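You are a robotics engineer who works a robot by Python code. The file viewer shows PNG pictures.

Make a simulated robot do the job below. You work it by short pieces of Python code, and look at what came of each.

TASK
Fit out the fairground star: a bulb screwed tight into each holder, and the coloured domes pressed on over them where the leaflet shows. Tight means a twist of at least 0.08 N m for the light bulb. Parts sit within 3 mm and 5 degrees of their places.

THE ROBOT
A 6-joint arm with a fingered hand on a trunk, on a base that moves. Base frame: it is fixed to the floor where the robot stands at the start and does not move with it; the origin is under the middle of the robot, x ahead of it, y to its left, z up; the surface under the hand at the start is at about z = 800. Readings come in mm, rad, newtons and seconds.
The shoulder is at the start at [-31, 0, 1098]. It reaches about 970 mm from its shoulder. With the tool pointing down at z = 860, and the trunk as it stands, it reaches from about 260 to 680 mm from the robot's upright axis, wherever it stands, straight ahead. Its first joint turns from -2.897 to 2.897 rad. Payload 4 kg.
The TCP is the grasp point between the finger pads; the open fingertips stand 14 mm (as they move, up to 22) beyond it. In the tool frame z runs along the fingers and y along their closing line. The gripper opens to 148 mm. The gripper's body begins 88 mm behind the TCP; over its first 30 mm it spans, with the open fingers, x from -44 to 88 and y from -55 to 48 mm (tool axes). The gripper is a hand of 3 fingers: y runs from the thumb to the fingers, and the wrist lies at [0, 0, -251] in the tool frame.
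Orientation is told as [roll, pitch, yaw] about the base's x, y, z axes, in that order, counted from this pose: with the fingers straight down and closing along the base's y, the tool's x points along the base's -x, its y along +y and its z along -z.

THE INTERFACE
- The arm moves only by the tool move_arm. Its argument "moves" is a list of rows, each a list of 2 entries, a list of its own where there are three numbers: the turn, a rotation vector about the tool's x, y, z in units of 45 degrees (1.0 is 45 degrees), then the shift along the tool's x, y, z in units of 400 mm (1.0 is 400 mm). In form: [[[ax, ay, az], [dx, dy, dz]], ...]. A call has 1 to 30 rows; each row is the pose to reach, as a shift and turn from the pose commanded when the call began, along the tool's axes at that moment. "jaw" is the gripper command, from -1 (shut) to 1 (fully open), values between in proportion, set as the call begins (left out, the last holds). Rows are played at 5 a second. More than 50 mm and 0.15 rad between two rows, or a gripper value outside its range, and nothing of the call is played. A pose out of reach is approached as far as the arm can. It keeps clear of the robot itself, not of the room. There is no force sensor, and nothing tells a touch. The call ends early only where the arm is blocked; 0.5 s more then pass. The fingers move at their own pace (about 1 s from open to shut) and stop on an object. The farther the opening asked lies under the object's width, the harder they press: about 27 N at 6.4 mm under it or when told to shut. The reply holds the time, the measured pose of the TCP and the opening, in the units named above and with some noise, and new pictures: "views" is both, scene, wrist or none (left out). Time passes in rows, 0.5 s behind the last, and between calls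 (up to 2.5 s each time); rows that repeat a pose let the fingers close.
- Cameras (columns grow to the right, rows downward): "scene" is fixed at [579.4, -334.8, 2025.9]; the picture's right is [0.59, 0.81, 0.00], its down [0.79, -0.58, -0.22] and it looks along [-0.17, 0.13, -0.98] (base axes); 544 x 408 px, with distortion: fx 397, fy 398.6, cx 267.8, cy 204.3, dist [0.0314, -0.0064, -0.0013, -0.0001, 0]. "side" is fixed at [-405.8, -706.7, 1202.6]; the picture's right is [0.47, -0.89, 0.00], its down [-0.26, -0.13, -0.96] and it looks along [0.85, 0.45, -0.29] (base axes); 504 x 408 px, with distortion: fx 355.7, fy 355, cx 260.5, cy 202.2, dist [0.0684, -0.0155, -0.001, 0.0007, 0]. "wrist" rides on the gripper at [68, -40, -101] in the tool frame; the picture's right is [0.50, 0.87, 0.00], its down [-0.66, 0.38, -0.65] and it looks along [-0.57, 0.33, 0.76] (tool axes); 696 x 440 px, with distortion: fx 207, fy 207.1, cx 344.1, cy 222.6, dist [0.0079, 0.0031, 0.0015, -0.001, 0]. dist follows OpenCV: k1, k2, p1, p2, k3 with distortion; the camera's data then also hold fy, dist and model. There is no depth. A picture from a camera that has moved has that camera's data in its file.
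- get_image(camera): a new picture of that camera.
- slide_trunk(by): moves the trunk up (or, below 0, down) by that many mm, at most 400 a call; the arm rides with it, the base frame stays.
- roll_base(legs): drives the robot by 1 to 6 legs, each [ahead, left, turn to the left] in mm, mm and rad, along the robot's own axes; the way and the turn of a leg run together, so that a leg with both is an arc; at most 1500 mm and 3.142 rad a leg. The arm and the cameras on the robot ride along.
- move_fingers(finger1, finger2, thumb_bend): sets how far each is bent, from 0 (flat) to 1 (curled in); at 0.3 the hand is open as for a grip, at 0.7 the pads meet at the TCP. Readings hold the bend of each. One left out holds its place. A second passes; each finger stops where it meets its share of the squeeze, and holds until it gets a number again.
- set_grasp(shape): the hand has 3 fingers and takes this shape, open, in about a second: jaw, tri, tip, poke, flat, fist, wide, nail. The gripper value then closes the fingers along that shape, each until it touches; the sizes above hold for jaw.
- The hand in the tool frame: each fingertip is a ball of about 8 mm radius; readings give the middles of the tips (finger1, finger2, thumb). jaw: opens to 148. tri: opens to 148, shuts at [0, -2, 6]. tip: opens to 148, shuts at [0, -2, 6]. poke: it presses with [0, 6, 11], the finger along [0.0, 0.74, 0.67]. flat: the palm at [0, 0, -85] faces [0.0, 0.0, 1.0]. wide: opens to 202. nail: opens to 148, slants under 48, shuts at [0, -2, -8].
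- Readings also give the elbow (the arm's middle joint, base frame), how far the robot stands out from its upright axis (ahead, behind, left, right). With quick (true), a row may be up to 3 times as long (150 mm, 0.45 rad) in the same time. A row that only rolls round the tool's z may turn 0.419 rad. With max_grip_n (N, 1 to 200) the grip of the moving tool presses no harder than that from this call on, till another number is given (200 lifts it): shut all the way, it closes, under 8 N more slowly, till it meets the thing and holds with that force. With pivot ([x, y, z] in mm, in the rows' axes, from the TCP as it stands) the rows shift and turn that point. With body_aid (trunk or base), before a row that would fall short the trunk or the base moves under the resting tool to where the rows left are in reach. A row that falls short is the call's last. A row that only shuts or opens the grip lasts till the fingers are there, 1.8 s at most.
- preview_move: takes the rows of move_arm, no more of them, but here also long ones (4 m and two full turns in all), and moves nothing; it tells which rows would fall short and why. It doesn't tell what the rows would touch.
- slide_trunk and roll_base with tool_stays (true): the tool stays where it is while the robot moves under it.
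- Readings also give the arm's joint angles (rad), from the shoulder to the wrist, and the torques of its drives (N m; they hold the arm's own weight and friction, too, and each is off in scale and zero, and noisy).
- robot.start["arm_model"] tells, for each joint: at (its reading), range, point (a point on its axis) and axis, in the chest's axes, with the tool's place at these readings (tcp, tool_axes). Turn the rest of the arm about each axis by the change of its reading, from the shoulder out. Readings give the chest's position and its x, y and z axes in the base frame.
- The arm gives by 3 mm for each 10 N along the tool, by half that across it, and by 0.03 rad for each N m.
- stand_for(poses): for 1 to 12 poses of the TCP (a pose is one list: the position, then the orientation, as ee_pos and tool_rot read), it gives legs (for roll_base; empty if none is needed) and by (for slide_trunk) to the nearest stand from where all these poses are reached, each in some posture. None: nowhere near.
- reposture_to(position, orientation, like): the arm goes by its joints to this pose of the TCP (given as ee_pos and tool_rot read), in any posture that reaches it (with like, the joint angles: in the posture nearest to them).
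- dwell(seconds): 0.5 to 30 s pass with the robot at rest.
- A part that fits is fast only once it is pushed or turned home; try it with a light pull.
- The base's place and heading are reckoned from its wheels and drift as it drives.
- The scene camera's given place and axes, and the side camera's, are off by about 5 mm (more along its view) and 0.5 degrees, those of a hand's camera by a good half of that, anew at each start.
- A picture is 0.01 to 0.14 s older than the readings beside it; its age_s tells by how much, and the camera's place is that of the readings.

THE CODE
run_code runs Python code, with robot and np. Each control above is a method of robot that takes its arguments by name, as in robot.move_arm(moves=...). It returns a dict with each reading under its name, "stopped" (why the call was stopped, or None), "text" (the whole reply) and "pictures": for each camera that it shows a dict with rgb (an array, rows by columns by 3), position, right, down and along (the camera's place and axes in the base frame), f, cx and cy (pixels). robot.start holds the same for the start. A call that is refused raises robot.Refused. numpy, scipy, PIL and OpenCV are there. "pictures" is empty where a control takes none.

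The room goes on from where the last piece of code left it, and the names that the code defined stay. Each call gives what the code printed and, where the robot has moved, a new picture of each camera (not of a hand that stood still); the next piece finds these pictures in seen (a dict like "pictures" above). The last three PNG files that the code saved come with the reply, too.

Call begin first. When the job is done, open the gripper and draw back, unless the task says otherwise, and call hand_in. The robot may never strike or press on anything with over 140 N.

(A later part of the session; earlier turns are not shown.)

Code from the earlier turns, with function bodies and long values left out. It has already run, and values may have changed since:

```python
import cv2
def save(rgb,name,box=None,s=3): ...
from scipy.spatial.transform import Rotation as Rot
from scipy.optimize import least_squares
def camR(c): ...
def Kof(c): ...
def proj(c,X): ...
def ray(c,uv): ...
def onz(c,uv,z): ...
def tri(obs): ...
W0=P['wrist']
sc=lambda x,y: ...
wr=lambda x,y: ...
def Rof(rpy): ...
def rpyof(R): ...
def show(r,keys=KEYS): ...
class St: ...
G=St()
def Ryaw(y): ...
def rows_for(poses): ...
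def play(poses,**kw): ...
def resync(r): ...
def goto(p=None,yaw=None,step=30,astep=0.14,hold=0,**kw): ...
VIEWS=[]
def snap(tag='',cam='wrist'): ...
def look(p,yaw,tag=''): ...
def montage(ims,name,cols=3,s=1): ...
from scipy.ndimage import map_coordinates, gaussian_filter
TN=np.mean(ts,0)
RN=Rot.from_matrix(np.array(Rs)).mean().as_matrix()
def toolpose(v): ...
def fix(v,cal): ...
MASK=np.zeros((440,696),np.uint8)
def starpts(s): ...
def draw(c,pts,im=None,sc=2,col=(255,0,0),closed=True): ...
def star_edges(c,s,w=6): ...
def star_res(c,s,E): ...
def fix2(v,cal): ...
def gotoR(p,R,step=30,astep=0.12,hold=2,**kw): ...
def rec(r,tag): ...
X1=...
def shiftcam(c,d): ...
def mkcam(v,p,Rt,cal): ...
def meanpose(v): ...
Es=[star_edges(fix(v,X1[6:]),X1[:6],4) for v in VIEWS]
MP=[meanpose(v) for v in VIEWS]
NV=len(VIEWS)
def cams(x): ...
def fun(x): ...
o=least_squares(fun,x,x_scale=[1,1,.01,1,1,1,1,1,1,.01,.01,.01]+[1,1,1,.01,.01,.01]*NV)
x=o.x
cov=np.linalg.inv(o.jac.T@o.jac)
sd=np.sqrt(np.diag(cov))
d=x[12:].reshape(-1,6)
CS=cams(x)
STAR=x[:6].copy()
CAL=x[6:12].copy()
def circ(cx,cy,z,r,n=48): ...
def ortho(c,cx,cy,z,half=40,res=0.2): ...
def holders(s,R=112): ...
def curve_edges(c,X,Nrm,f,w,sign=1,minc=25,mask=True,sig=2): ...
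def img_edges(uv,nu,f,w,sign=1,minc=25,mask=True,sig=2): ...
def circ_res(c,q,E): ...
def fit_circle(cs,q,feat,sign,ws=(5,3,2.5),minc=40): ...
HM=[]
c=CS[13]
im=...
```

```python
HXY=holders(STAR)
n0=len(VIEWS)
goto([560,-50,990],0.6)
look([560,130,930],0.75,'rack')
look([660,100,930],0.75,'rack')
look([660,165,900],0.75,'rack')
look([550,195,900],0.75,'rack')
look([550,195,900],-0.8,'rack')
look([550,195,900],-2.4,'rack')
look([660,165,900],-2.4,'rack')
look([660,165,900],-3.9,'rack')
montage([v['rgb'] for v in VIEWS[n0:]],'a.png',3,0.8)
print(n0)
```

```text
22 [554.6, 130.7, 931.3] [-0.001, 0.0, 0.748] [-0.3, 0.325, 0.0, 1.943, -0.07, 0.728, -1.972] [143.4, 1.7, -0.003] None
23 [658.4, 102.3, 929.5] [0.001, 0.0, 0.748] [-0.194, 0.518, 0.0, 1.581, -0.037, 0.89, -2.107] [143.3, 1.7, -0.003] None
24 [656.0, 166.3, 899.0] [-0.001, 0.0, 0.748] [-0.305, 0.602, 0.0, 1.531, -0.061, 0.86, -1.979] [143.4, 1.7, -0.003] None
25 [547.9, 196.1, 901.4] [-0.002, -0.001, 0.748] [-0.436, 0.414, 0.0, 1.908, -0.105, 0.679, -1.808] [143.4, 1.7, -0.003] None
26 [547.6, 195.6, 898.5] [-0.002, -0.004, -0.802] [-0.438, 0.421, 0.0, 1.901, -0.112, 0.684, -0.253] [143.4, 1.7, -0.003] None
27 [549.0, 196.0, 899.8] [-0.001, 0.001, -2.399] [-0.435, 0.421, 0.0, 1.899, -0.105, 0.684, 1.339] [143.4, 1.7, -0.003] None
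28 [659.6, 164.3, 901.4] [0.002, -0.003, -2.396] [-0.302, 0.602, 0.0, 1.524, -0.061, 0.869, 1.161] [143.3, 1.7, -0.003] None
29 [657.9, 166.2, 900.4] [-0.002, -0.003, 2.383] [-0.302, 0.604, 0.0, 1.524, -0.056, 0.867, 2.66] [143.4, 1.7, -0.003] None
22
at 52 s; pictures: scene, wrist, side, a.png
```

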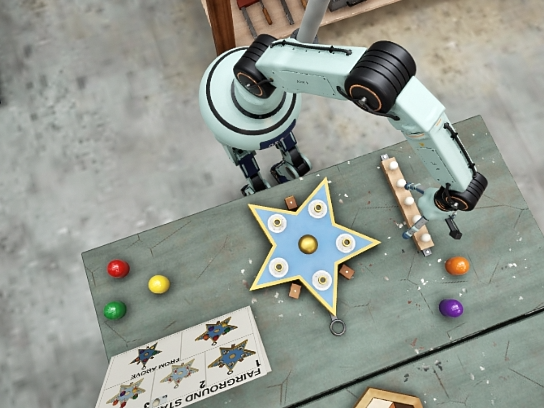

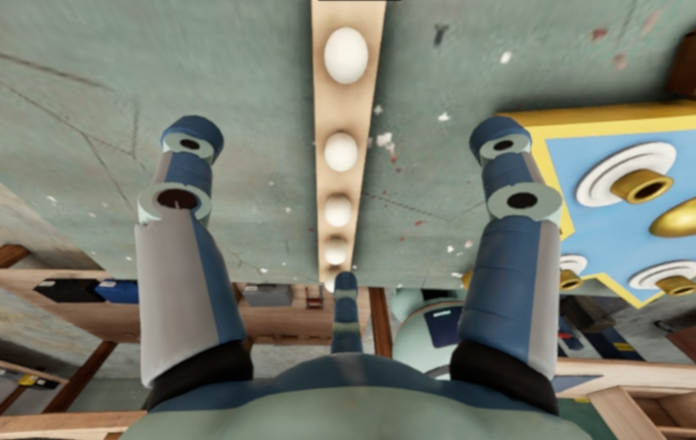

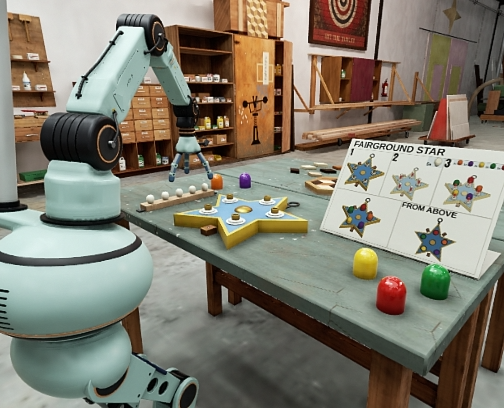

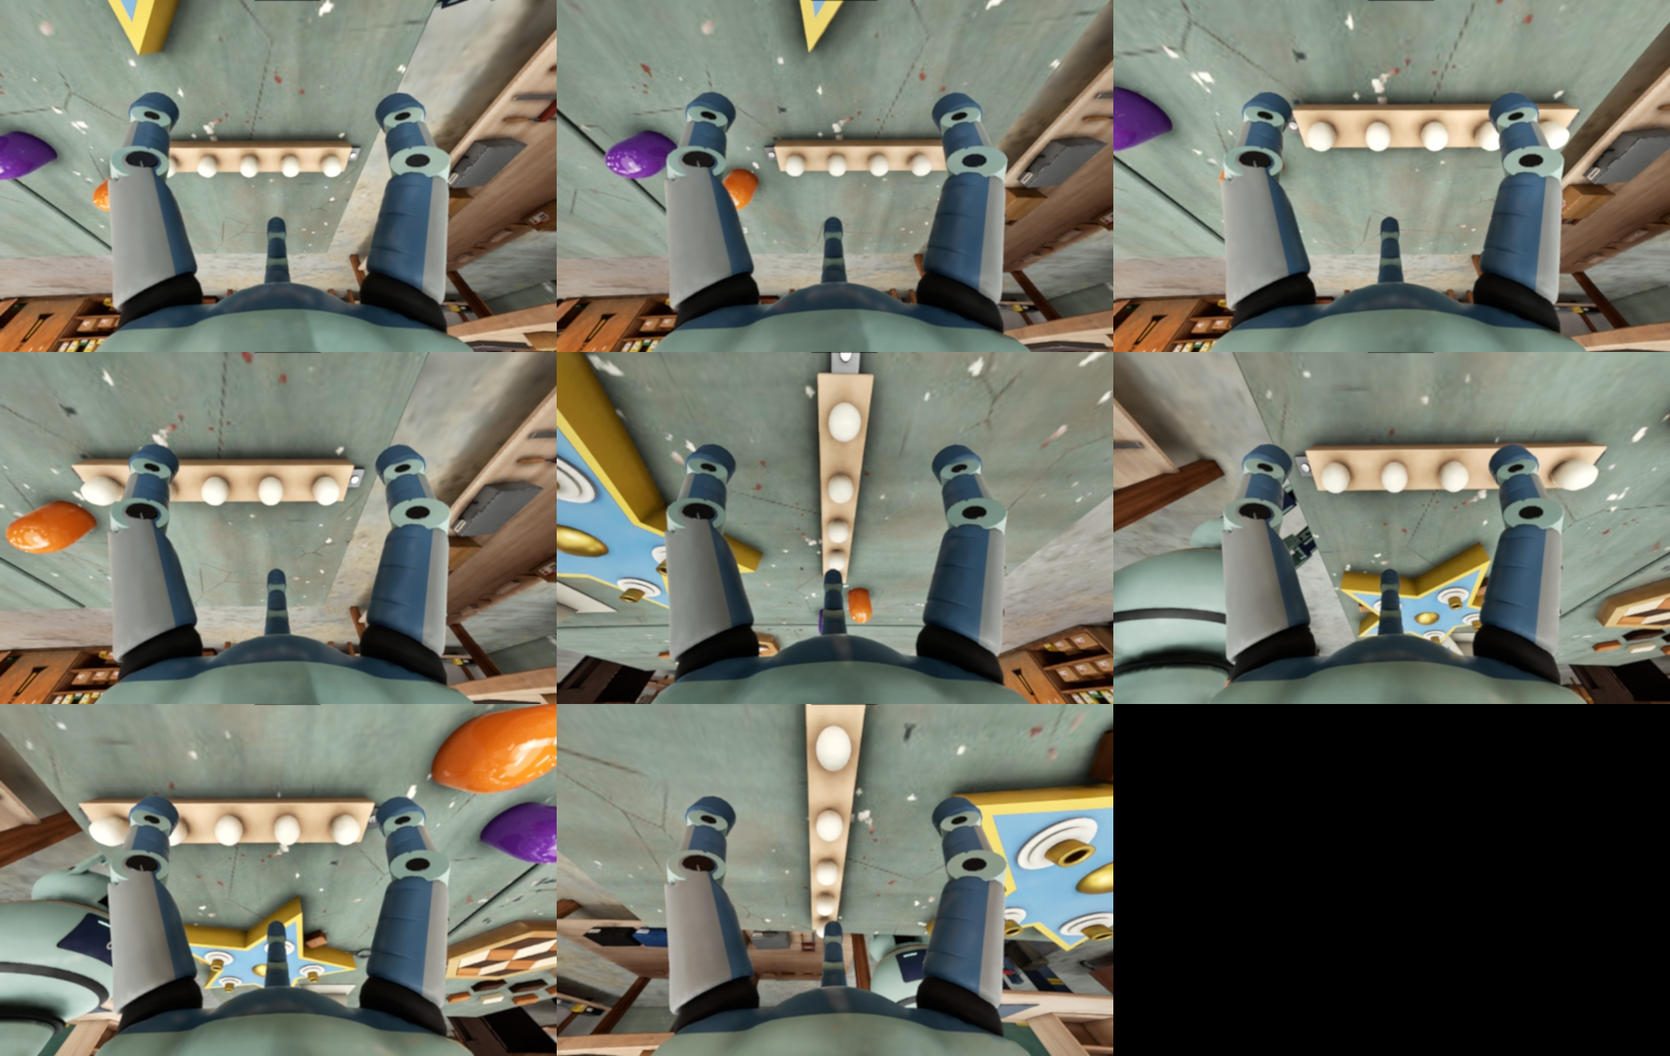

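```python
def calcam(v): 
    p,Rt=meanpose(v); return mkcam(v,p,Rt,CAL)
def sph_outline(c,q,n=32):
    C=q[:3];rr=q[3]; d=C-c['position']; D=np.linalg.norm(d); d/=D
    a=np.cross(d,[0.3,0.1,1]);a/=np.linalg.norm(a);b=np.cross(d,a); t=np.arange(n)*2*np.pi/n
    N=np.cos(t)[:,None]*a+np.sin(t)[:,None]*b
    return C-d*rr*rr/D+N*rr*np.sqrt(1-rr*rr/D/D),N
def sph_res(c,q,E):
    d=ray(c,E); return np.linalg.norm(np.cross(d,q[:3]-c['position']),axis=1)-q[3]
def fit_sph(cs,q,feat,ws=(6,4,3),minc=15,mask=True):
    q=np.array(q,float)
    for w in ws:
        EE=[(c,curve_edges(c,*sph_outline(c,q),feat(c['rgb'].astype(float)),w,-1,minc,mask)) for c in cs]
        EE=[(c,E) for c,E in EE if len(E)>=12]
        o=least_squares(lambda q: np.concatenate([sph_res(c,q,E) for c,E in EE]),q,loss='soft_l1',f_scale=0.3); q=o.x
    return q,len(EE),np.median(np.abs(o.fun))
RC=[calcam(v) for v in VIEWS[22:30]]
BQ=[]
for k in range(5):
    q0=np.array([497,212,843])+(np.array([726,146,843])-[497,212,843])*k/4
    q,n,e=fit_sph(RC,[*q0,12.5],lambda im:im[...,2]); print(q,n,e); BQ.append(q)
BQ=np.array(BQ); print(np.diff(BQ[:,:3],axis=0),np.linalg.norm(np.diff(BQ[:,:2],axis=0),axis=1))
ims=[]
for c in (RC[2],RC[3],RC[4],RC[7]):
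    im=None
    for q in BQ: im=draw(c,sph_outline(c,q)[0],im,sc=4)
    ims.append(im[20*4:260*4,230*4:460*4])
montage(ims,'a.png',2,0.9)
save(seen['side']['rgb'],'b.png',(130,170,230,220),14)
```

```text
[499.19 218.63 840.91  13.57] 6 0.4983354634052102
[556.26 201.93 839.53  13.74] 7 0.7323175547343759
[613.83 184.63 839.24  13.95] 8 0.8360374245280315
[671.38 167.26 839.25  13.79] 6 0.6363803028793598
[728.99 149.8  839.21  13.89] 6 0.7879723035146915
[[ 57.06 -16.69  -1.38]
 [ 57.57 -17.3   -0.29]
 [ 57.55 -17.37   0.01]
 [ 57.61 -17.46  -0.04]] [59.46 60.12 60.12 60.2 ]
at 52 s; pictures: a.png, b.png
```

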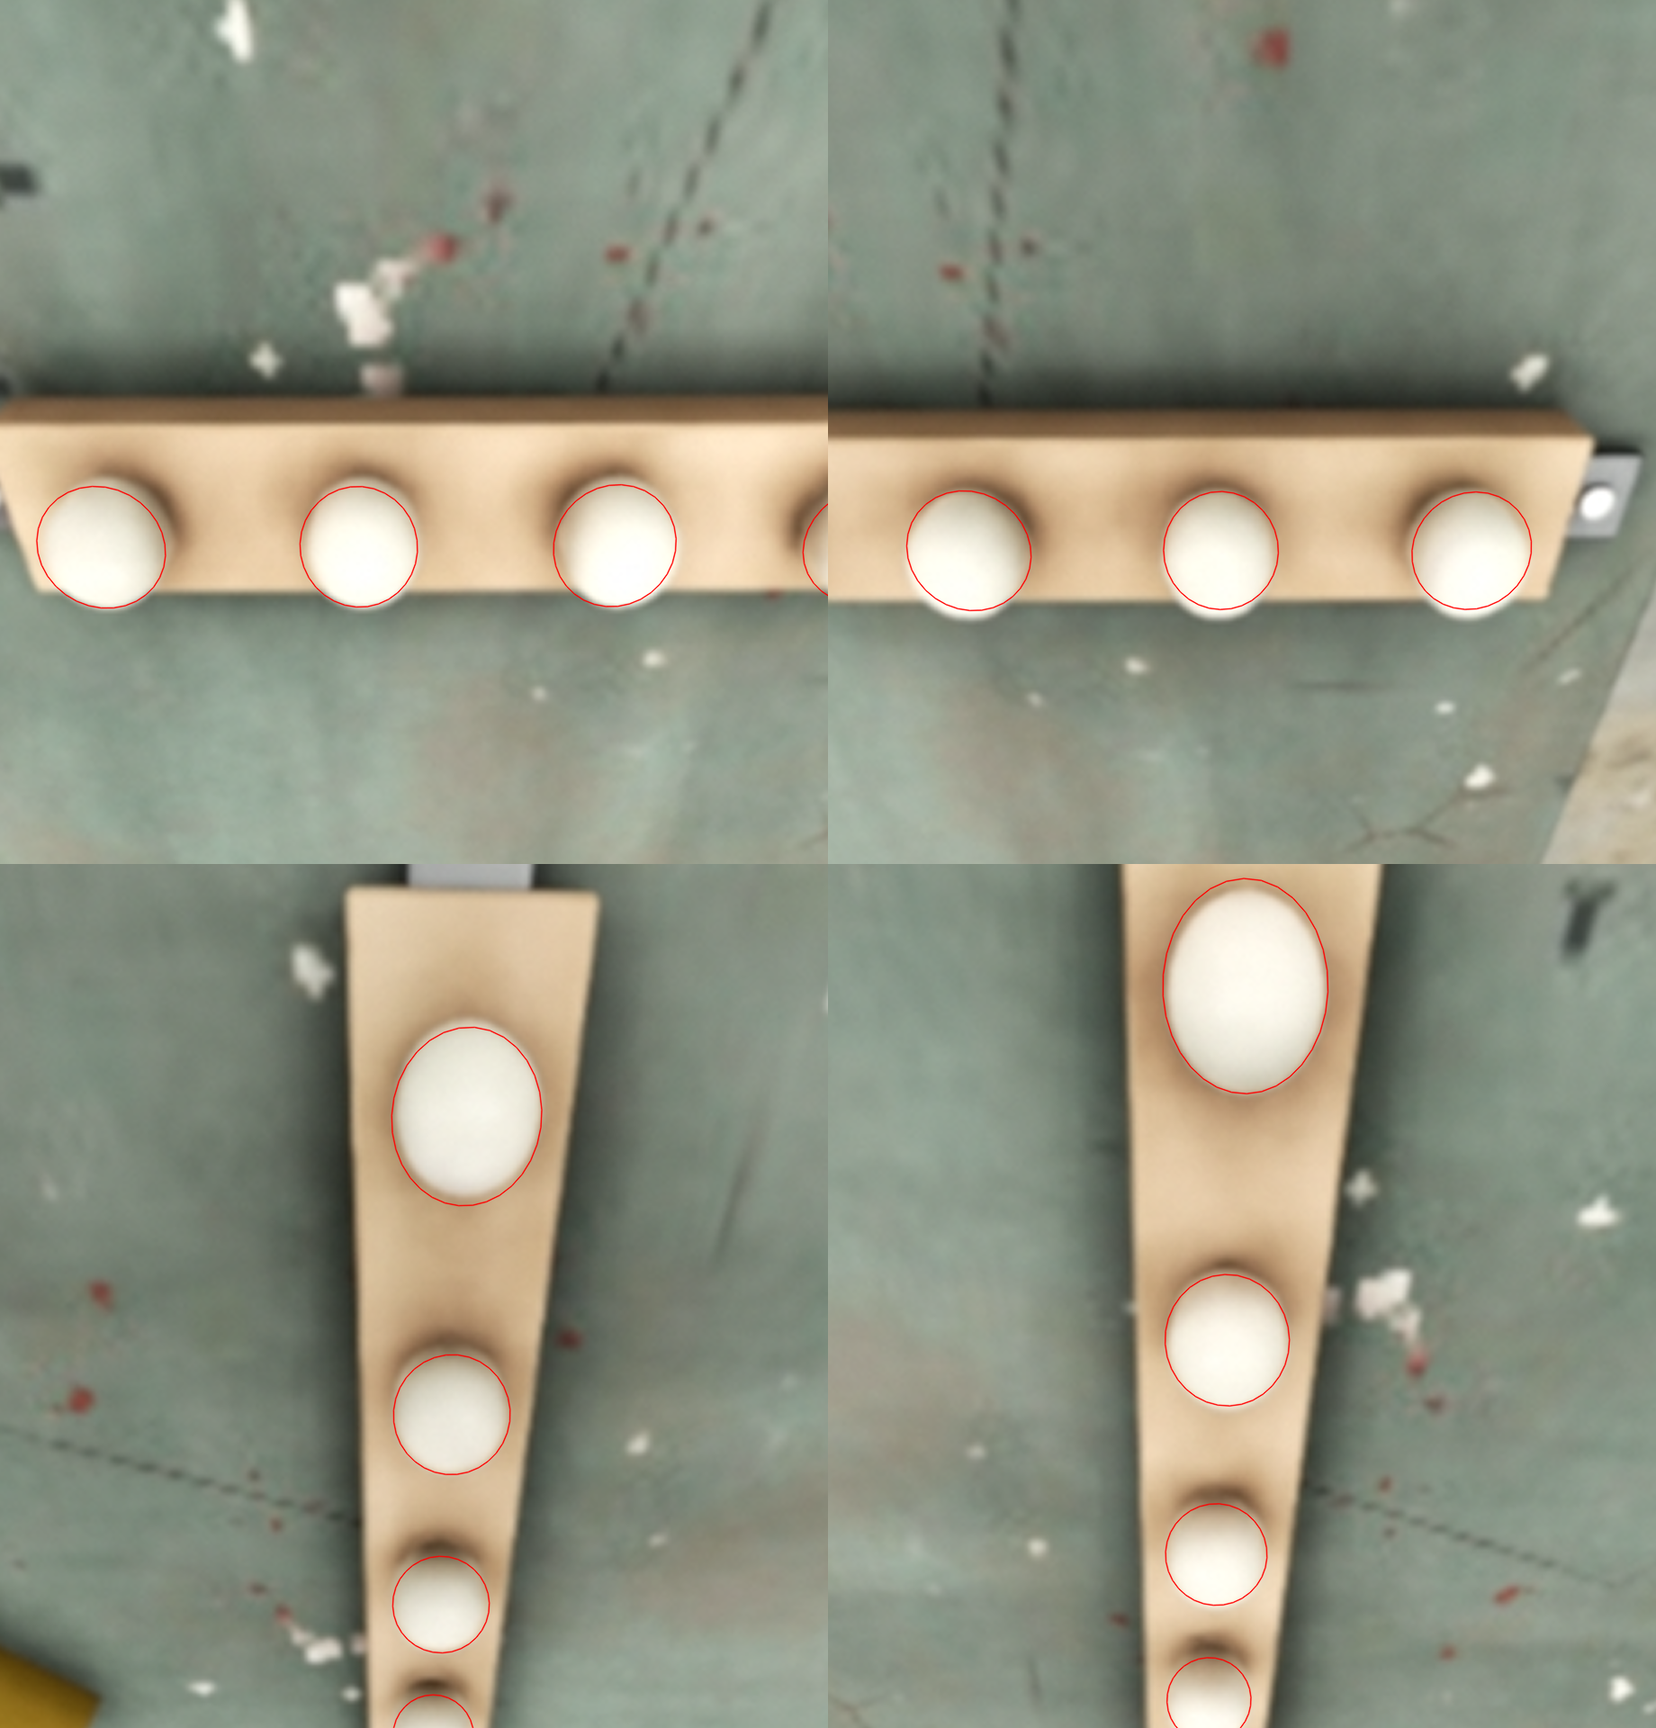

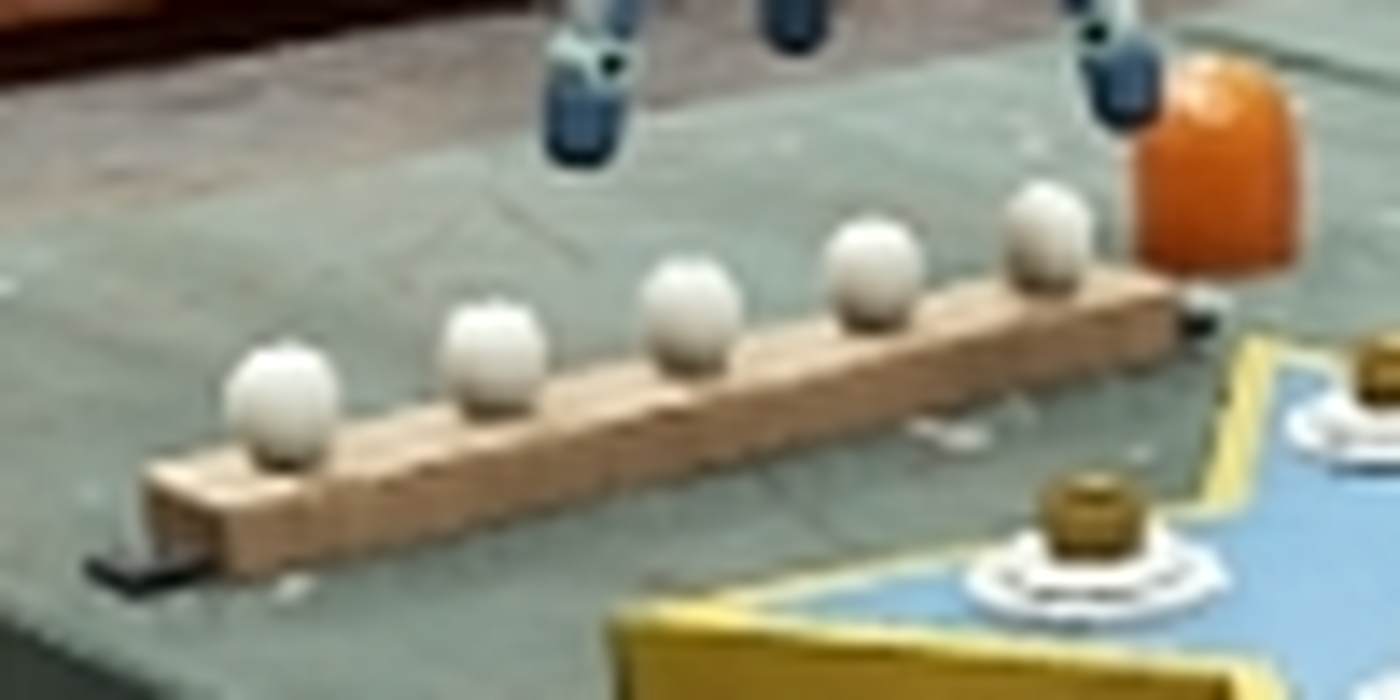

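```python
goto([560,200,930],0.75,hold=1)
r=robot.set_grasp(shape='tri'); print(r['opening'],r['bend'],r['fingertips'])
def jaw(v,n=1,**kw):
    return play([(G.p.copy(),G.R.copy())]*n,jaw=float(v),**kw)
JT=[]
for v in (0.5,0,-0.2,-0.35,-0.5,-0.6,-0.7,-0.85):
    r=jaw(v,2,views='wrist'); print(v,r['clock'],r['opening'],r['bend'],r['fingertips'],r['ee_pos']); JT.append((v,r))
montage([x[1]['pictures']['wrist']['rgb'] for x in JT[1:7]],'a.png',3,0.8)
```

```text
147.8 [0.3, 0.3, 0.3] [[71.2, 41.0, 6.4], [-71.2, 41.3, 5.6], [-0.2, -82.1, 6.7]]
0.5 62.6 110.2 [0.4, 0.4, 0.41] [[55.1, 31.9, 5.5], [-55.2, 32.1, 6.0], [0.6, -63.3, 6.3]] [559.2, 200.7, 930.4]
0 64.1 73.2 [0.5, 0.5, 0.5] [[39.5, 21.9, 6.4], [-38.9, 22.1, 5.6], [-0.4, -43.8, 6.3]] [559.2, 200.7, 930.4]
-0.2 65.4 58.2 [0.55, 0.55, 0.54] [[32.0, 18.2, 6.1], [-31.6, 17.8, 6.3], [0.3, -37.9, 5.5]] [559.1, 200.7, 930.4]
-0.35 66.2 46.3 [0.6, 0.6, 0.58] [[23.4, 13.9, 4.4], [-23.7, 13.3, 3.9], [-0.1, -28.6, 5.3]] [559.1, 200.7, 930.4]
-0.5 67.2 36.9 [0.61, 0.61, 0.6] [[22.2, 13.4, 6.1], [-22.1, 13.3, 5.0], [0.0, -27.2, 6.5]] [559.2, 200.7, 930.4]
-0.6 68.3 30.4 [0.63, 0.63, 0.62] [[18.1, 10.8, 5.2], [-17.5, 11.3, 5.8], [0.2, -21.5, 5.9]] [559.1, 200.7, 930.4]
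-0.7 69.4 21.0 [0.66, 0.66, 0.64] [[13.0, 8.3, 5.0], [-13.9, 7.7, 4.0], [-0.1, -17.7, 4.2]] [559.1, 200.7, 930.4]
-0.85 70.5 9.7 [0.69, 0.69, 0.67] [[8.5, 5.2, 4.4], [-8.3, 4.7, 5.9], [-0.4, -11.5, 4.9]] [559.2, 200.7, 930.4]
at 70 s; pictures: scene, wrist, side, a.png
```

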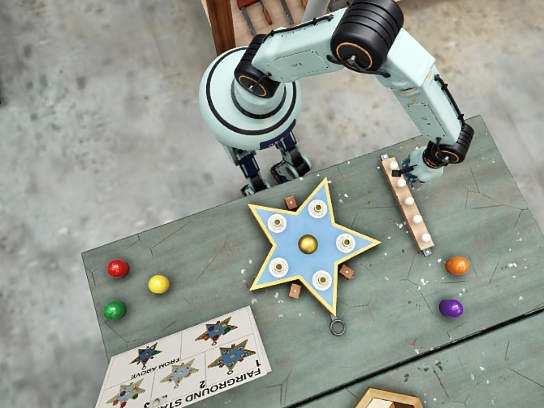

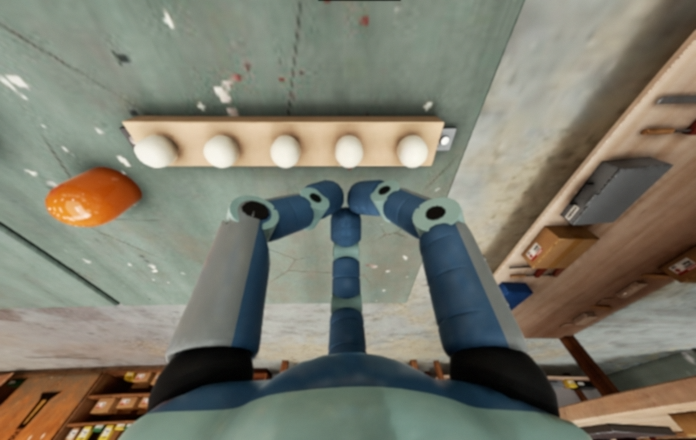

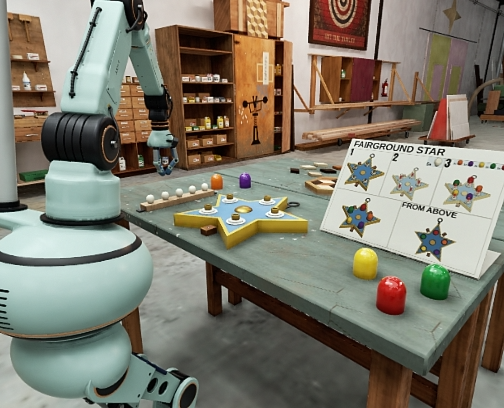

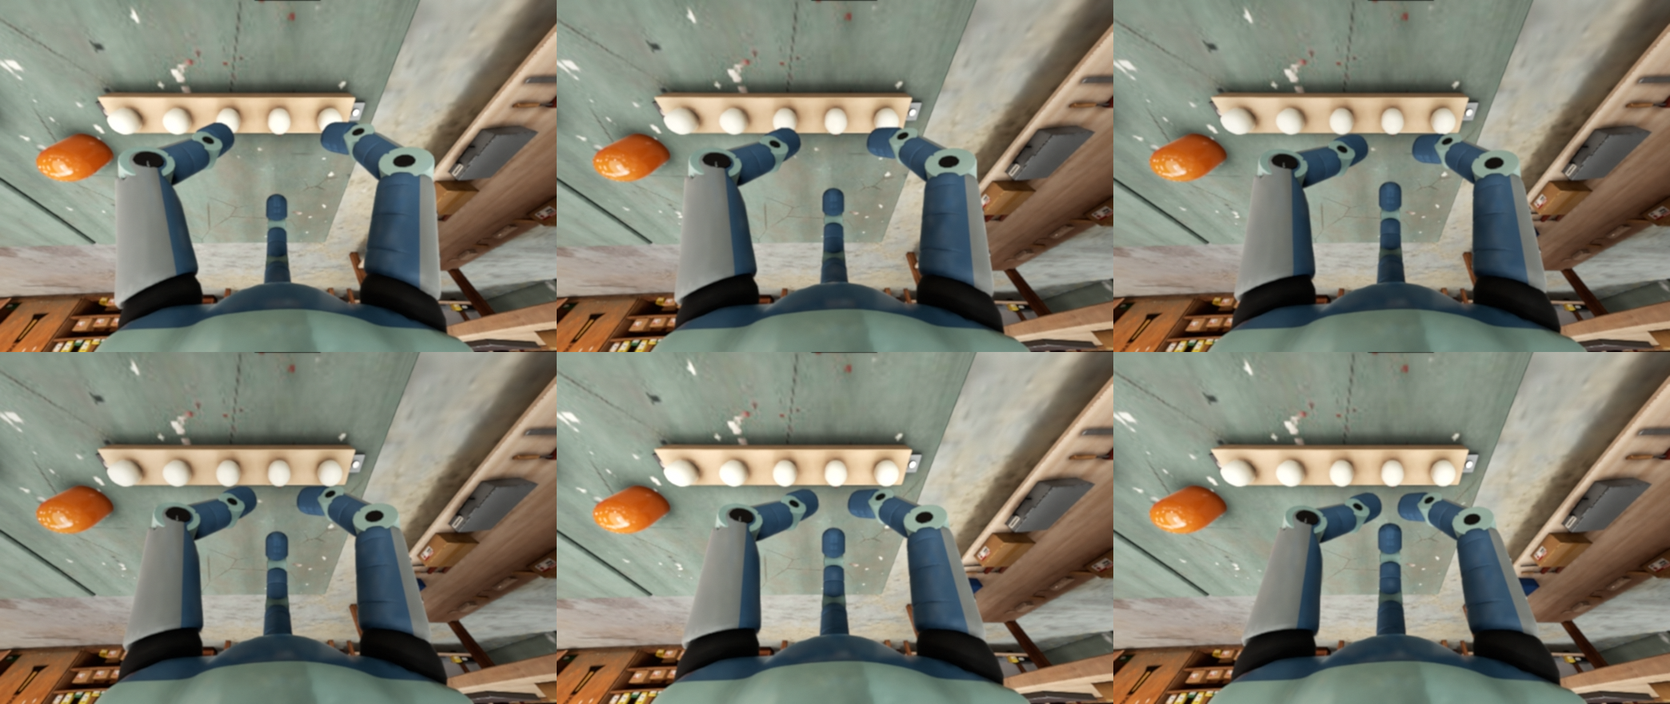

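```python
def wait(n=3,**kw): return play([(G.p.copy(),G.R.copy())]*n,**kw)
def wcam(r):
    v=r['pictures']['wrist']; v['ee']=np.array(r['ee_pos']); v['rot']=np.array(r['tool_rot']); return calcam(v)
def toolcam(rgb):
    c=dict(W0); c['rgb']=rgb; return mkcam(c,np.zeros(3),np.eye(3),CAL)
def sph_fixed_r(c,q0,rad,feat=lambda im:im[...,2],ws=(5,3),zprior=None,minc=15,mask=False):
    q=np.array(q0[:3],float)
    for w in ws:
        E=curve_edges(c,*sph_outline(c,np.r_[q,rad],48),feat(c['rgb'].astype(float)),w,-1,minc,mask)
        f=lambda q: np.r_[sph_res(c,np.r_[q,rad],E)/0.3,[] if zprior is None else [(q[2]-zprior[0])/zprior[1]]]
        o=least_squares(f,q,loss='soft_l1'); q=o.x
    return q,E,np.median(np.abs(o.fun))*0.3
jaw(-0.25)
ims=[];CB=[]
for yaw,z in ((0.75,872),(-0.8,872),(-2.4,872),(-3.9,872)):
    r=goto([*BQ[0,:2],z],yaw,astep=0.14 if yaw>0 else 0.35,hold=5,views='wrist'); c=wcam(r); CB.append(c); show(r)
q,n,e=fit_sph(CB,BQ[0],lambda im:im[...,2],mask=False); print(q,n,e)
for c in CB:
    print(sph_fixed_r(c,q,q[3],zprior=(q[2],0.3))[::2], c['tp'])
    ims.append(draw(c,sph_outline(c,q)[0],None,sc=5)[110*5:240*5,260*5:430*5])
montage(ims,'a.png',2,1)
```

```text
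clock: 73.1 | ee_pos: [497.6, 219.9, 871.6] | tool_rot: [-0.001, -0.001, 0.751] | opening: 54.0 | bend: [0.55, 0.55, 0.56] | joint angles: [-0.527, 0.419, 0.0, 2.035, -0.147, 0.559, -1.676] | joint torques: [-1.14, -17.28, -0.42, -5.92, -0.04, 0.18, 0.04] | robot x, y, heading: [143.4, 1.7, -0.003] | stopped: None
clock: 75.2 | ee_pos: [497.6, 218.0, 870.8] | tool_rot: [-0.003, -0.003, -0.796] | opening: 54.0 | bend: [0.55, 0.55, 0.56] | joint angles: [-0.527, 0.422, 0.0, 2.033, -0.154, 0.559, -0.122] | joint torques: [-1.33, -17.26, -0.47, -5.67, -0.05, 0.13, 0.0] | robot x, y, heading: [143.4, 1.7, -0.003] | stopped: None
clock: 77.3 | ee_pos: [498.0, 218.6, 871.4] | tool_rot: [-0.002, 0.0, -2.396] | opening: 54.0 | bend: [0.55, 0.55, 0.56] | joint angles: [-0.527, 0.422, 0.0, 2.033, -0.143, 0.56, 1.47] | joint torques: [-1.21, -17.18, -0.18, -6.03, -0.04, 0.11, 0.02] | robot x, y, heading: [143.4, 1.7, -0.003] | stopped: None
clock: 79.4 | ee_pos: [498.3, 218.5, 871.4] | tool_rot: [0.001, 0.001, 2.382] | opening: 54.0 | bend: [0.55, 0.55, 0.56] | joint angles: [-0.527, 0.421, 0.0, 2.033, -0.152, 0.557, 2.979] | joint torques: [-1.38, -17.59, -0.53, -5.86, -0.02, 0.08, -0.02] | robot x, y, heading: [143.4, 1.7, -0.003] | stopped: None
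[499.1  219.28 839.17  13.9 ] 4 0.6416373680697998
(array([499.27, 219.52, 840.65]), np.float64(0.7239014151392472)) [498.35 220.09 871.96]
(array([497.51, 219.19, 839.84]), np.float64(0.617546038560949)) [497.86 218.12 870.84]
(array([499.25, 219.65, 841.24]), np.float64(0.6312840080492901)) [498.38 218.6  872.08]
(array([500.5 , 218.87, 839.43]), np.float64(0.5128081843252348)) [499.48 218.72 871.29]
at 79 s; pictures: scene, wrist, side, a.png
```

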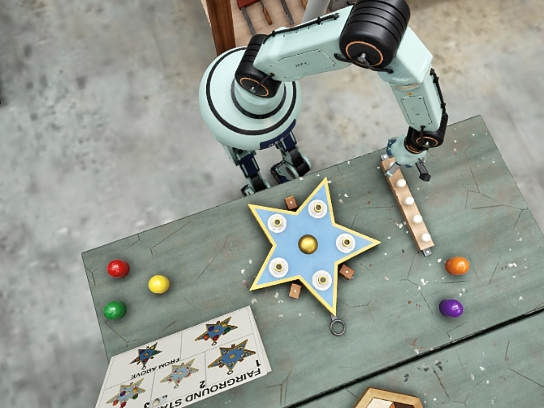

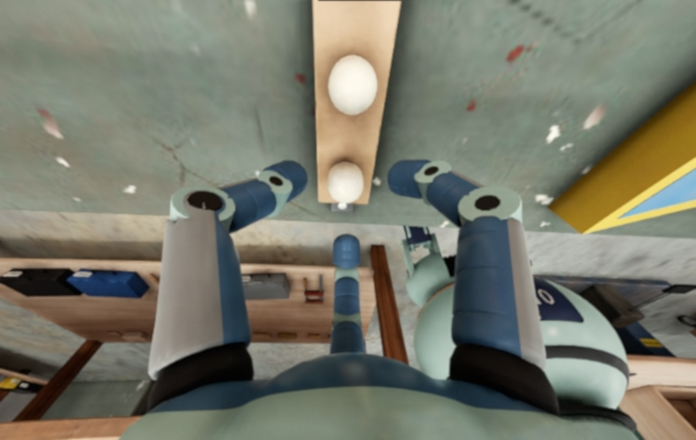

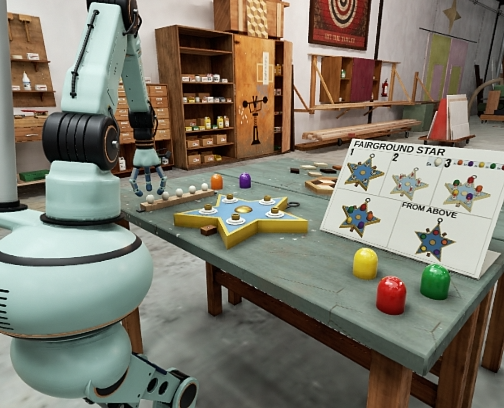

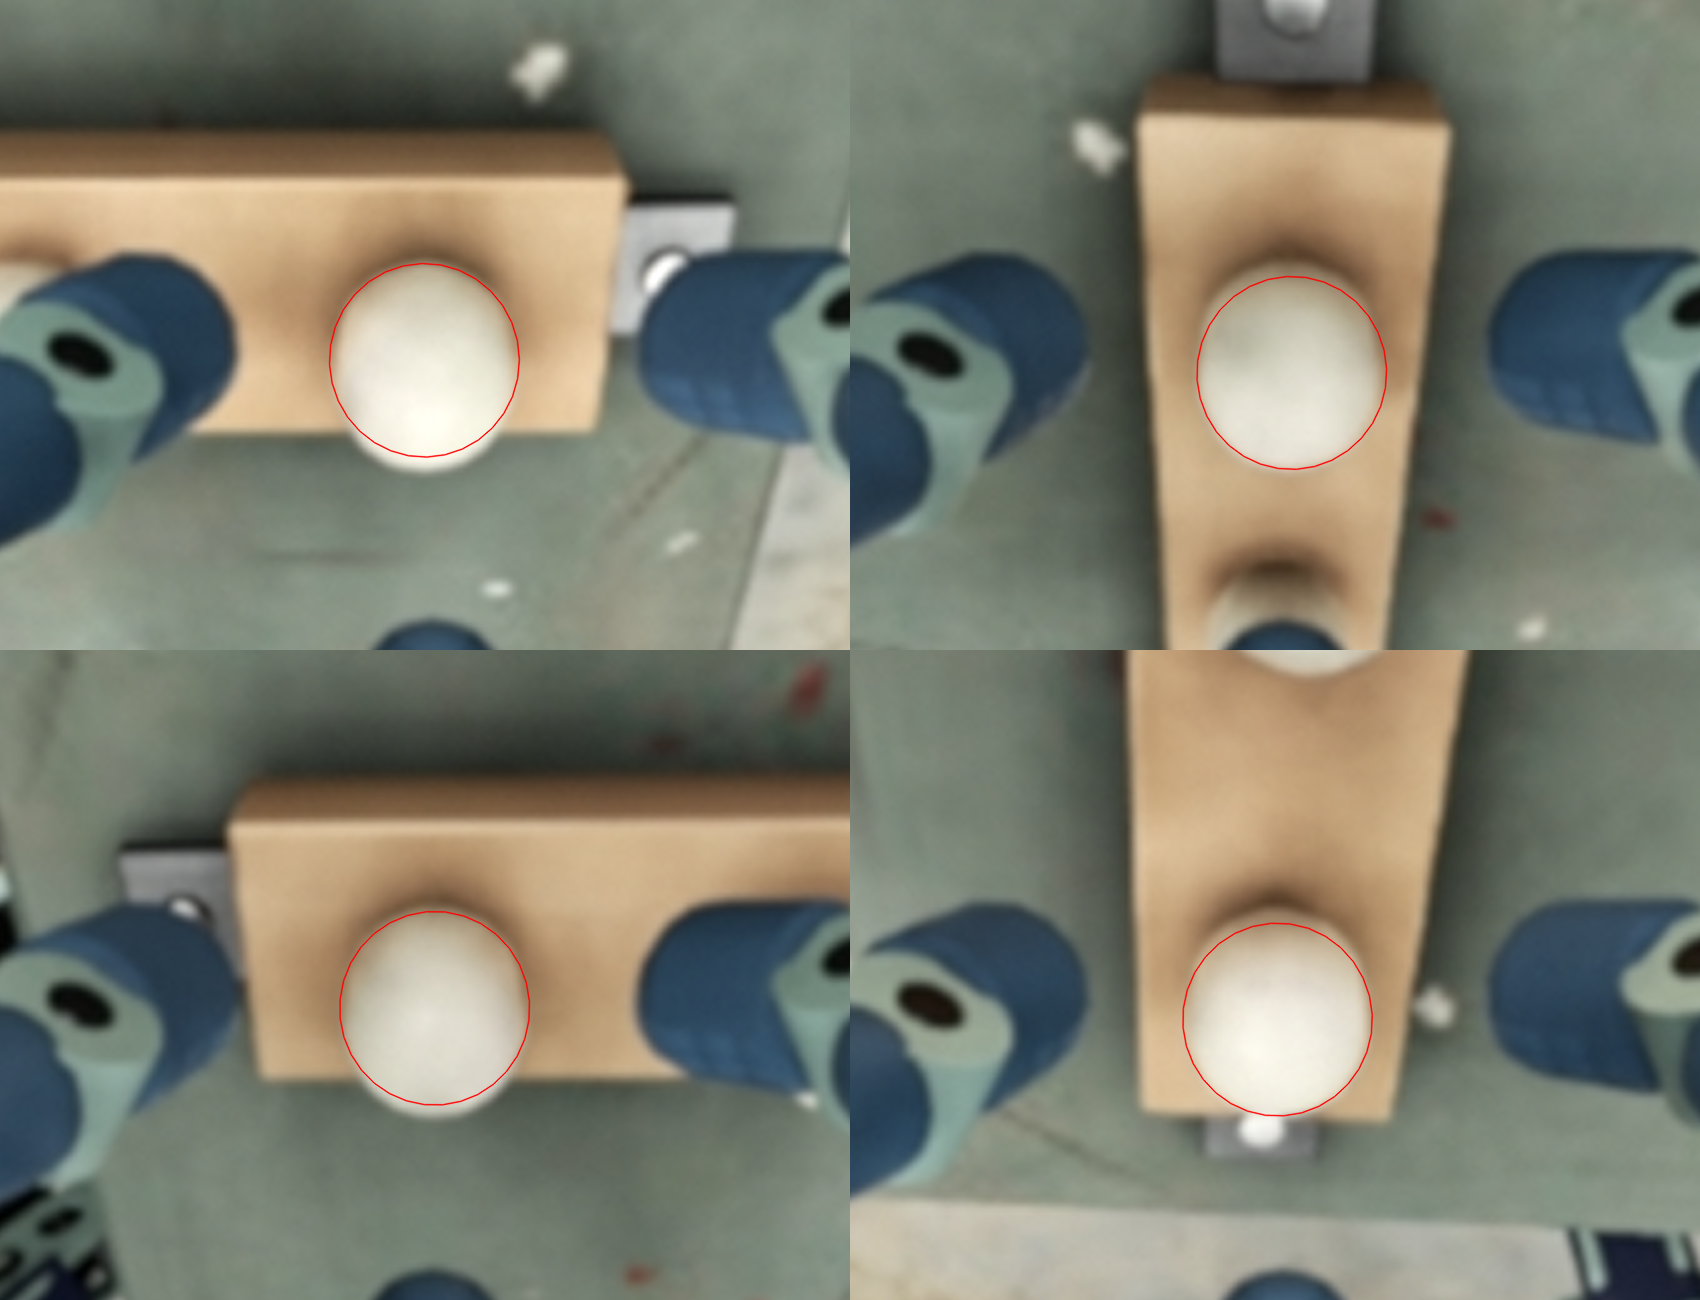

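```python
def ell_M(a,b,ax):
    ax=np.array(ax,float); ax/=np.linalg.norm(ax)
    return np.eye(3)+(a/b-1)*np.outer(ax,ax)
def ell_outline(c,C,a,b,ax=(0,0,1),n=48):
    M=ell_M(a,b,ax); cc={'position':M@(c['position']-C)}
    X,N=sph_outline(cc,np.r_[0,0,0,a],n); Mi=np.linalg.inv(M)
    return X@Mi+C,N@Mi
def ell_res(c,C,a,b,E,ax=(0,0,1)):
    M=ell_M(a,b,ax); d=ray(c,E)@M; d/=np.linalg.norm(d,axis=1)[:,None]
    return np.linalg.norm(np.cross(d,M@(C-c['position'])),axis=1)-a
fB=lambda im:im[...,2]-0.5*im[...,0]
def fit_ell(cs,q,fixab=None,ws=(5,3,3),mask=False,feat=fB):
    q=np.array(q,float)
    for w in ws:
        EE=[(c,curve_edges(c,*ell_outline(c,q[:3],q[3],q[4]),feat(c['rgb'].astype(float)),w,-1,10,mask)) for c in cs]
        EE=[(c,E) for c,E in EE if len(E)>=20]
        o=least_squares(lambda q: np.concatenate([ell_res(c,q[:3],q[3],q[4],E) for c,E in EE]+([] if fixab is None else [(q[3:]-fixab)*100])),q,loss='soft_l1',f_scale=0.3); q=o.x
    return q,len(EE),np.median(np.abs(o.fun))
q,n,e=fit_ell(CB,[499,219,840,13,17]); print(q,n,e)
ims=[draw(c,ell_outline(c,q[:3],q[3],q[4])[0],None,sc=5)[110*5:240*5,260*5:430*5] for c in CB]
montage(ims,'a.png',2,0.7)
for k in range(5):
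    print(fit_ell(RC,[*BQ[k,:3],13,17],mask=True))
# rack top height: corners in views 0 and 2
cv=lambda x,y:(260+(x+.5)/5-.5,110+(y+.5)/5-.5)
print(tri([(CB[0],cv(628,176)),(CB[2],cv(260,1080-650)),(CB[1],cv(1139-850,115))]))
print(tri([(CB[0],cv(600,433)),(CB[2],cv(228,820-650)),(CB[1],cv(1449-850,123))]))
print(tri([(CB[0],cv(497,589)),(CB[3],cv(1435-850,1008-650))]))
print(tri([(CB[0],cv(540,68)),(CB[1],cv(1097-850,146)),(CB[3],cv(1435-850,1008-650))]))
```

```text
[499.07 219.13 837.84  13.08  21.33] 4 0.42863308873935235
(array([499.05, 219.37, 838.  ,  13.22,  18.3 ]), 5, np.float64(0.40887561586059107))
(array([556.33, 201.86, 838.52,  13.14,  17.6 ]), 7, np.float64(0.48602682518157625))
(array([613.91, 184.57, 837.98,  13.11,  18.64]), 8, np.float64(0.4447842718241555))
(array([671.38, 167.11, 837.89,  13.28,  18.01]), 6, np.float64(0.43276503065412797))
(array([728.62, 149.9 , 838.49,  13.29,  17.25]), 6, np.float64(0.39554915413553005))
(array([463.9 , 207.06, 823.54]), [array([ 0.8, -0.7]), array([-0.5, -0.5]), array([0.1, 1.5])])
(array([476.41, 249.11, 823.5 ]), [array([-0.1, -1.1]), array([-1.1,  0.2]), array([1.1, 1.2])])
(array([504.52, 208.79, 883.69]), [array([-29.3, -17.7]), array([-14.5,  31.7])])
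(array([472.58, 195.  , 800.98]), [array([ 0.2, -1.6]), array([1. , 0.8]), array([-0.4,  0.5])])
at 79 s; pictures: a.png
```

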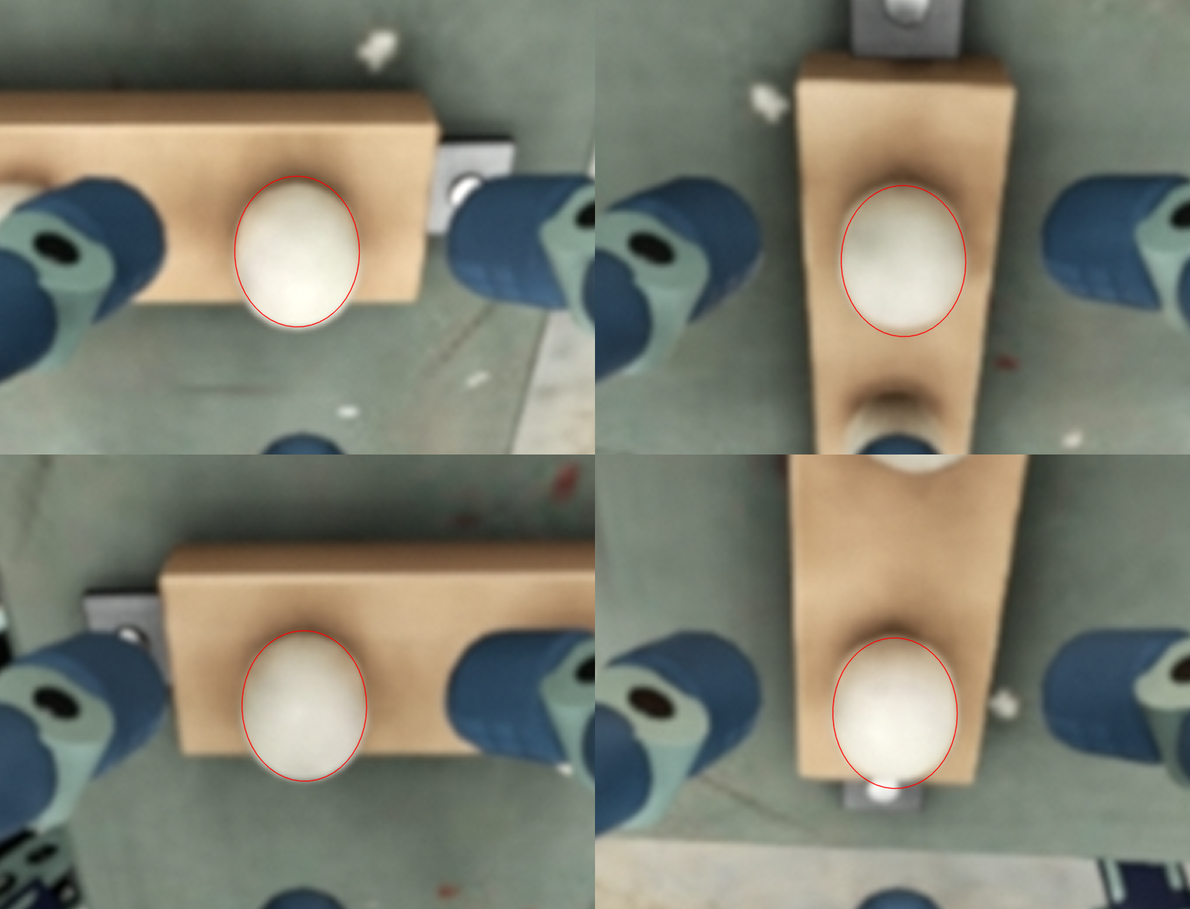

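```python
BXY=np.array([[499.1,219.2],[556.4,201.9],[613.85,184.6],[671.3,167.2],[728.7,149.9]])
goto(None,0.75,astep=0.35)
r=goto([499.5,219.2,843],0.75,step=10,hold=4,views='wrist'); show(r); c0=wcam(r); print(c0['tp'])
r=jaw(-1,2,max_grip_n=8,views='wrist'); show(r); print(r['fingertips'])
r=wait(3,views='wrist'); show(r); print(r['fingertips']); c1=wcam(r)
montage([draw(c,ell_outline(c,np.r_[BXY[0],839.5],13,16.5)[0],None,sc=5)[140*5:270*5,260*5:430*5] for c in (c0,c1)],'a.png',2,1)
```

```text
clock: 84.5 | ee_pos: [498.3, 220.1, 842.2] | tool_rot: [0.001, -0.003, 0.748] | opening: 54.0 | bend: [0.55, 0.55, 0.56] | joint angles: [-0.524, 0.483, 0.0, 2.039, -0.166, 0.487, -1.655] | joint torques: [-1.5, -18.08, -0.42, -5.69, -0.07, 0.1, 0.03] | robot x, y, heading: [143.4, 1.7, -0.003] | stopped: None
[498.49 220.22 842.77]
clock: 86.5 | ee_pos: [498.6, 219.9, 842.1] | tool_rot: [-0.001, -0.003, 0.748] | opening: 19.6 | bend: [0.64, 0.64, 0.65] | joint angles: [-0.524, 0.483, 0.0, 2.039, -0.168, 0.487, -1.653] | joint torques: [-2.14, -18.01, -0.52, -5.15, 0.1, 0.27, 0.07] | robot x, y, heading: [143.4, 1.7, -0.003] | stopped: None
[[15.7, 9.8, 6.4], [-15.4, 9.7, 6.1], [0.2, -17.1, 5.9]]
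clock: 87.2 | ee_pos: [498.6, 220.0, 842.2] | tool_rot: [-0.001, -0.003, 0.748] | opening: 19.2 | bend: [0.64, 0.64, 0.65] | joint angles: [-0.524, 0.483, 0.0, 2.039, -0.168, 0.487, -1.653] | joint torques: [-1.89, -17.74, -0.24, -5.05, 0.12, 0.28, 0.04] | robot x, y, heading: [143.4, 1.7, -0.003] | stopped: None
[[15.7, 9.8, 6.4], [-15.4, 9.7, 6.1], [0.2, -17.1, 5.9]]
at 87 s; pictures: scene, wrist, side, a.png
```

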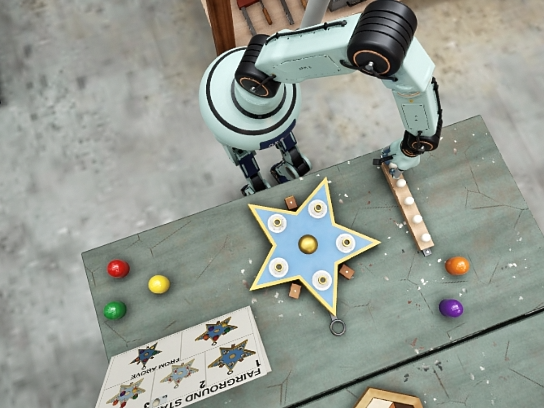

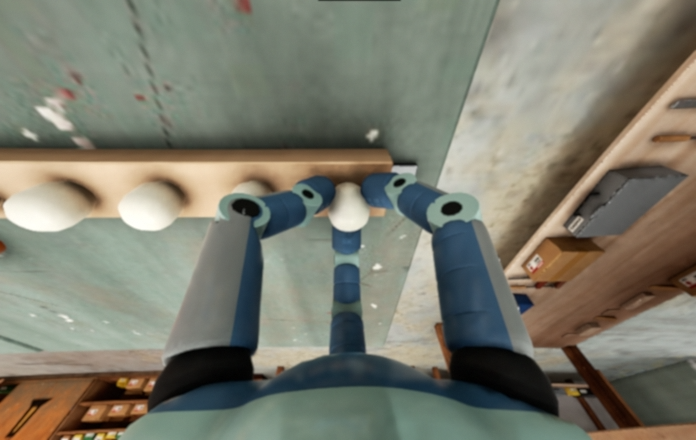

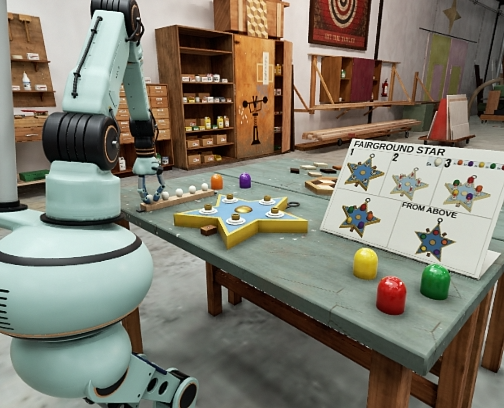

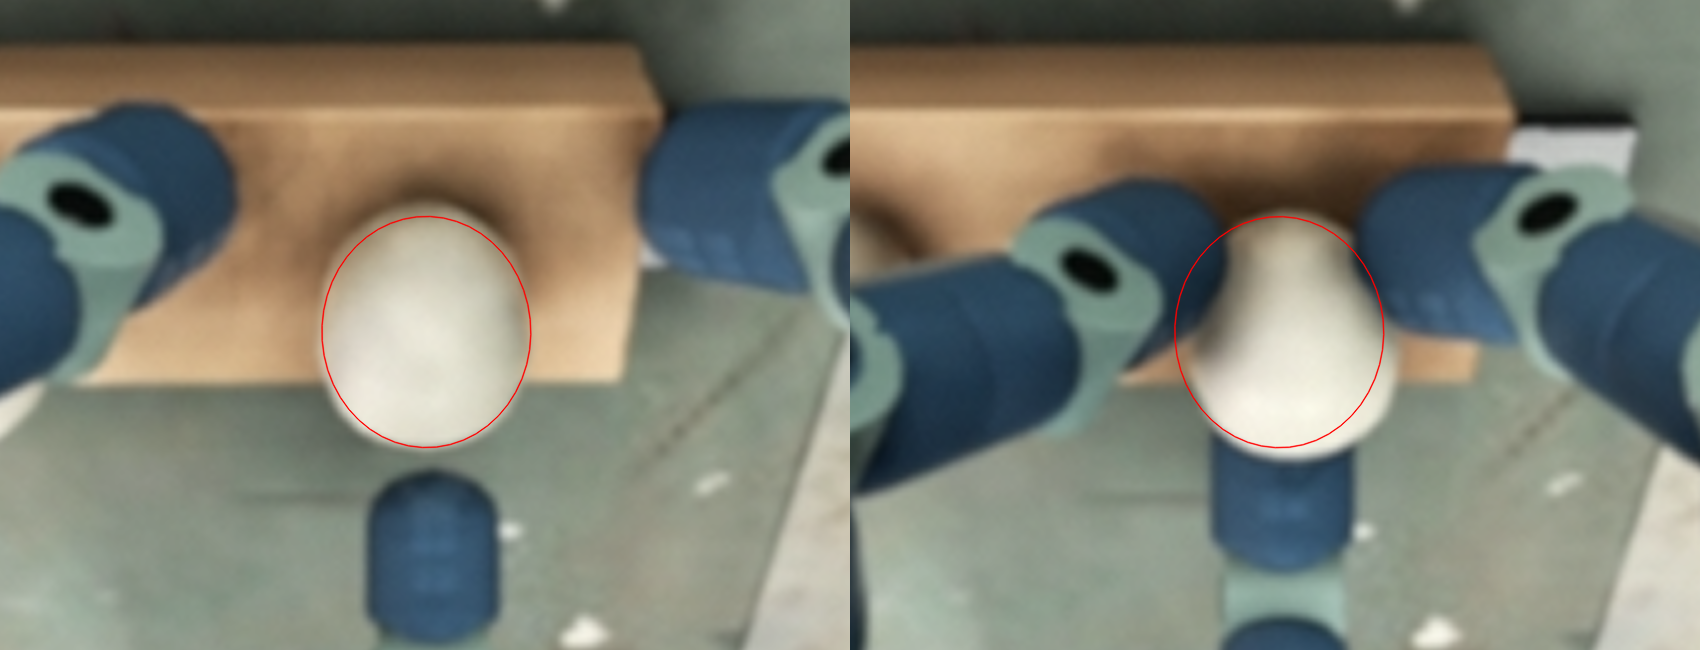

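```python
r=goto(G.p+[0,0,30],step=4,hold=2,views='wrist'); show(r); print(r['fingertips']); c2=wcam(r)
r=goto(G.p+[0,0,50],step=15,hold=3,views='both'); show(r); print(r['fingertips']); c3=wcam(r)
montage([cv2.resize(c['rgb'][140:260,285:410],None,fx=7,fy=7,interpolation=cv2.INTER_CUBIC) for c in (c2,c3)],'a.png',2,1)
sd=snap('', 'side'); u=proj(sd,G.p)[0]; save(sd['rgb'],'b.png',(int(u[0])-30,int(u[1])-30,int(u[0])+30,int(u[1])+30),14)
```

```text
clock: 89.3 | ee_pos: [497.9, 218.6, 872.5] | tool_rot: [0.001, -0.003, 0.748] | opening: 19.1 | bend: [0.64, 0.64, 0.65] | joint angles: [-0.527, 0.419, 0.0, 2.037, -0.147, 0.555, -1.672] | joint torques: [-1.4, -17.15, -0.2, -6.39, -0.11, 0.19, 0.08] | robot x, y, heading: [143.4, 1.7, -0.003] | stopped: None
[[15.7, 9.8, 6.4], [-17.3, 8.6, 5.8], [0.2, -17.1, 5.9]]
clock: 90.8 | ee_pos: [498.4, 220.1, 923.1] | tool_rot: [0.001, -0.003, 0.748] | opening: 19.1 | bend: [0.64, 0.64, 0.65] | joint angles: [-0.536, 0.316, 0.0, 2.016, -0.126, 0.677, -1.691] | joint torques: [-1.29, -16.18, -0.35, -6.5, -0.03, 0.11, 0.02] | robot x, y, heading: [143.4, 1.7, -0.003] | stopped: None
[[15.7, 9.8, 6.4], [-17.3, 8.6, 5.8], [-0.1, -16.2, 5.4]]
at 91 s; pictures: scene, wrist, side, a.png, b.png
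```

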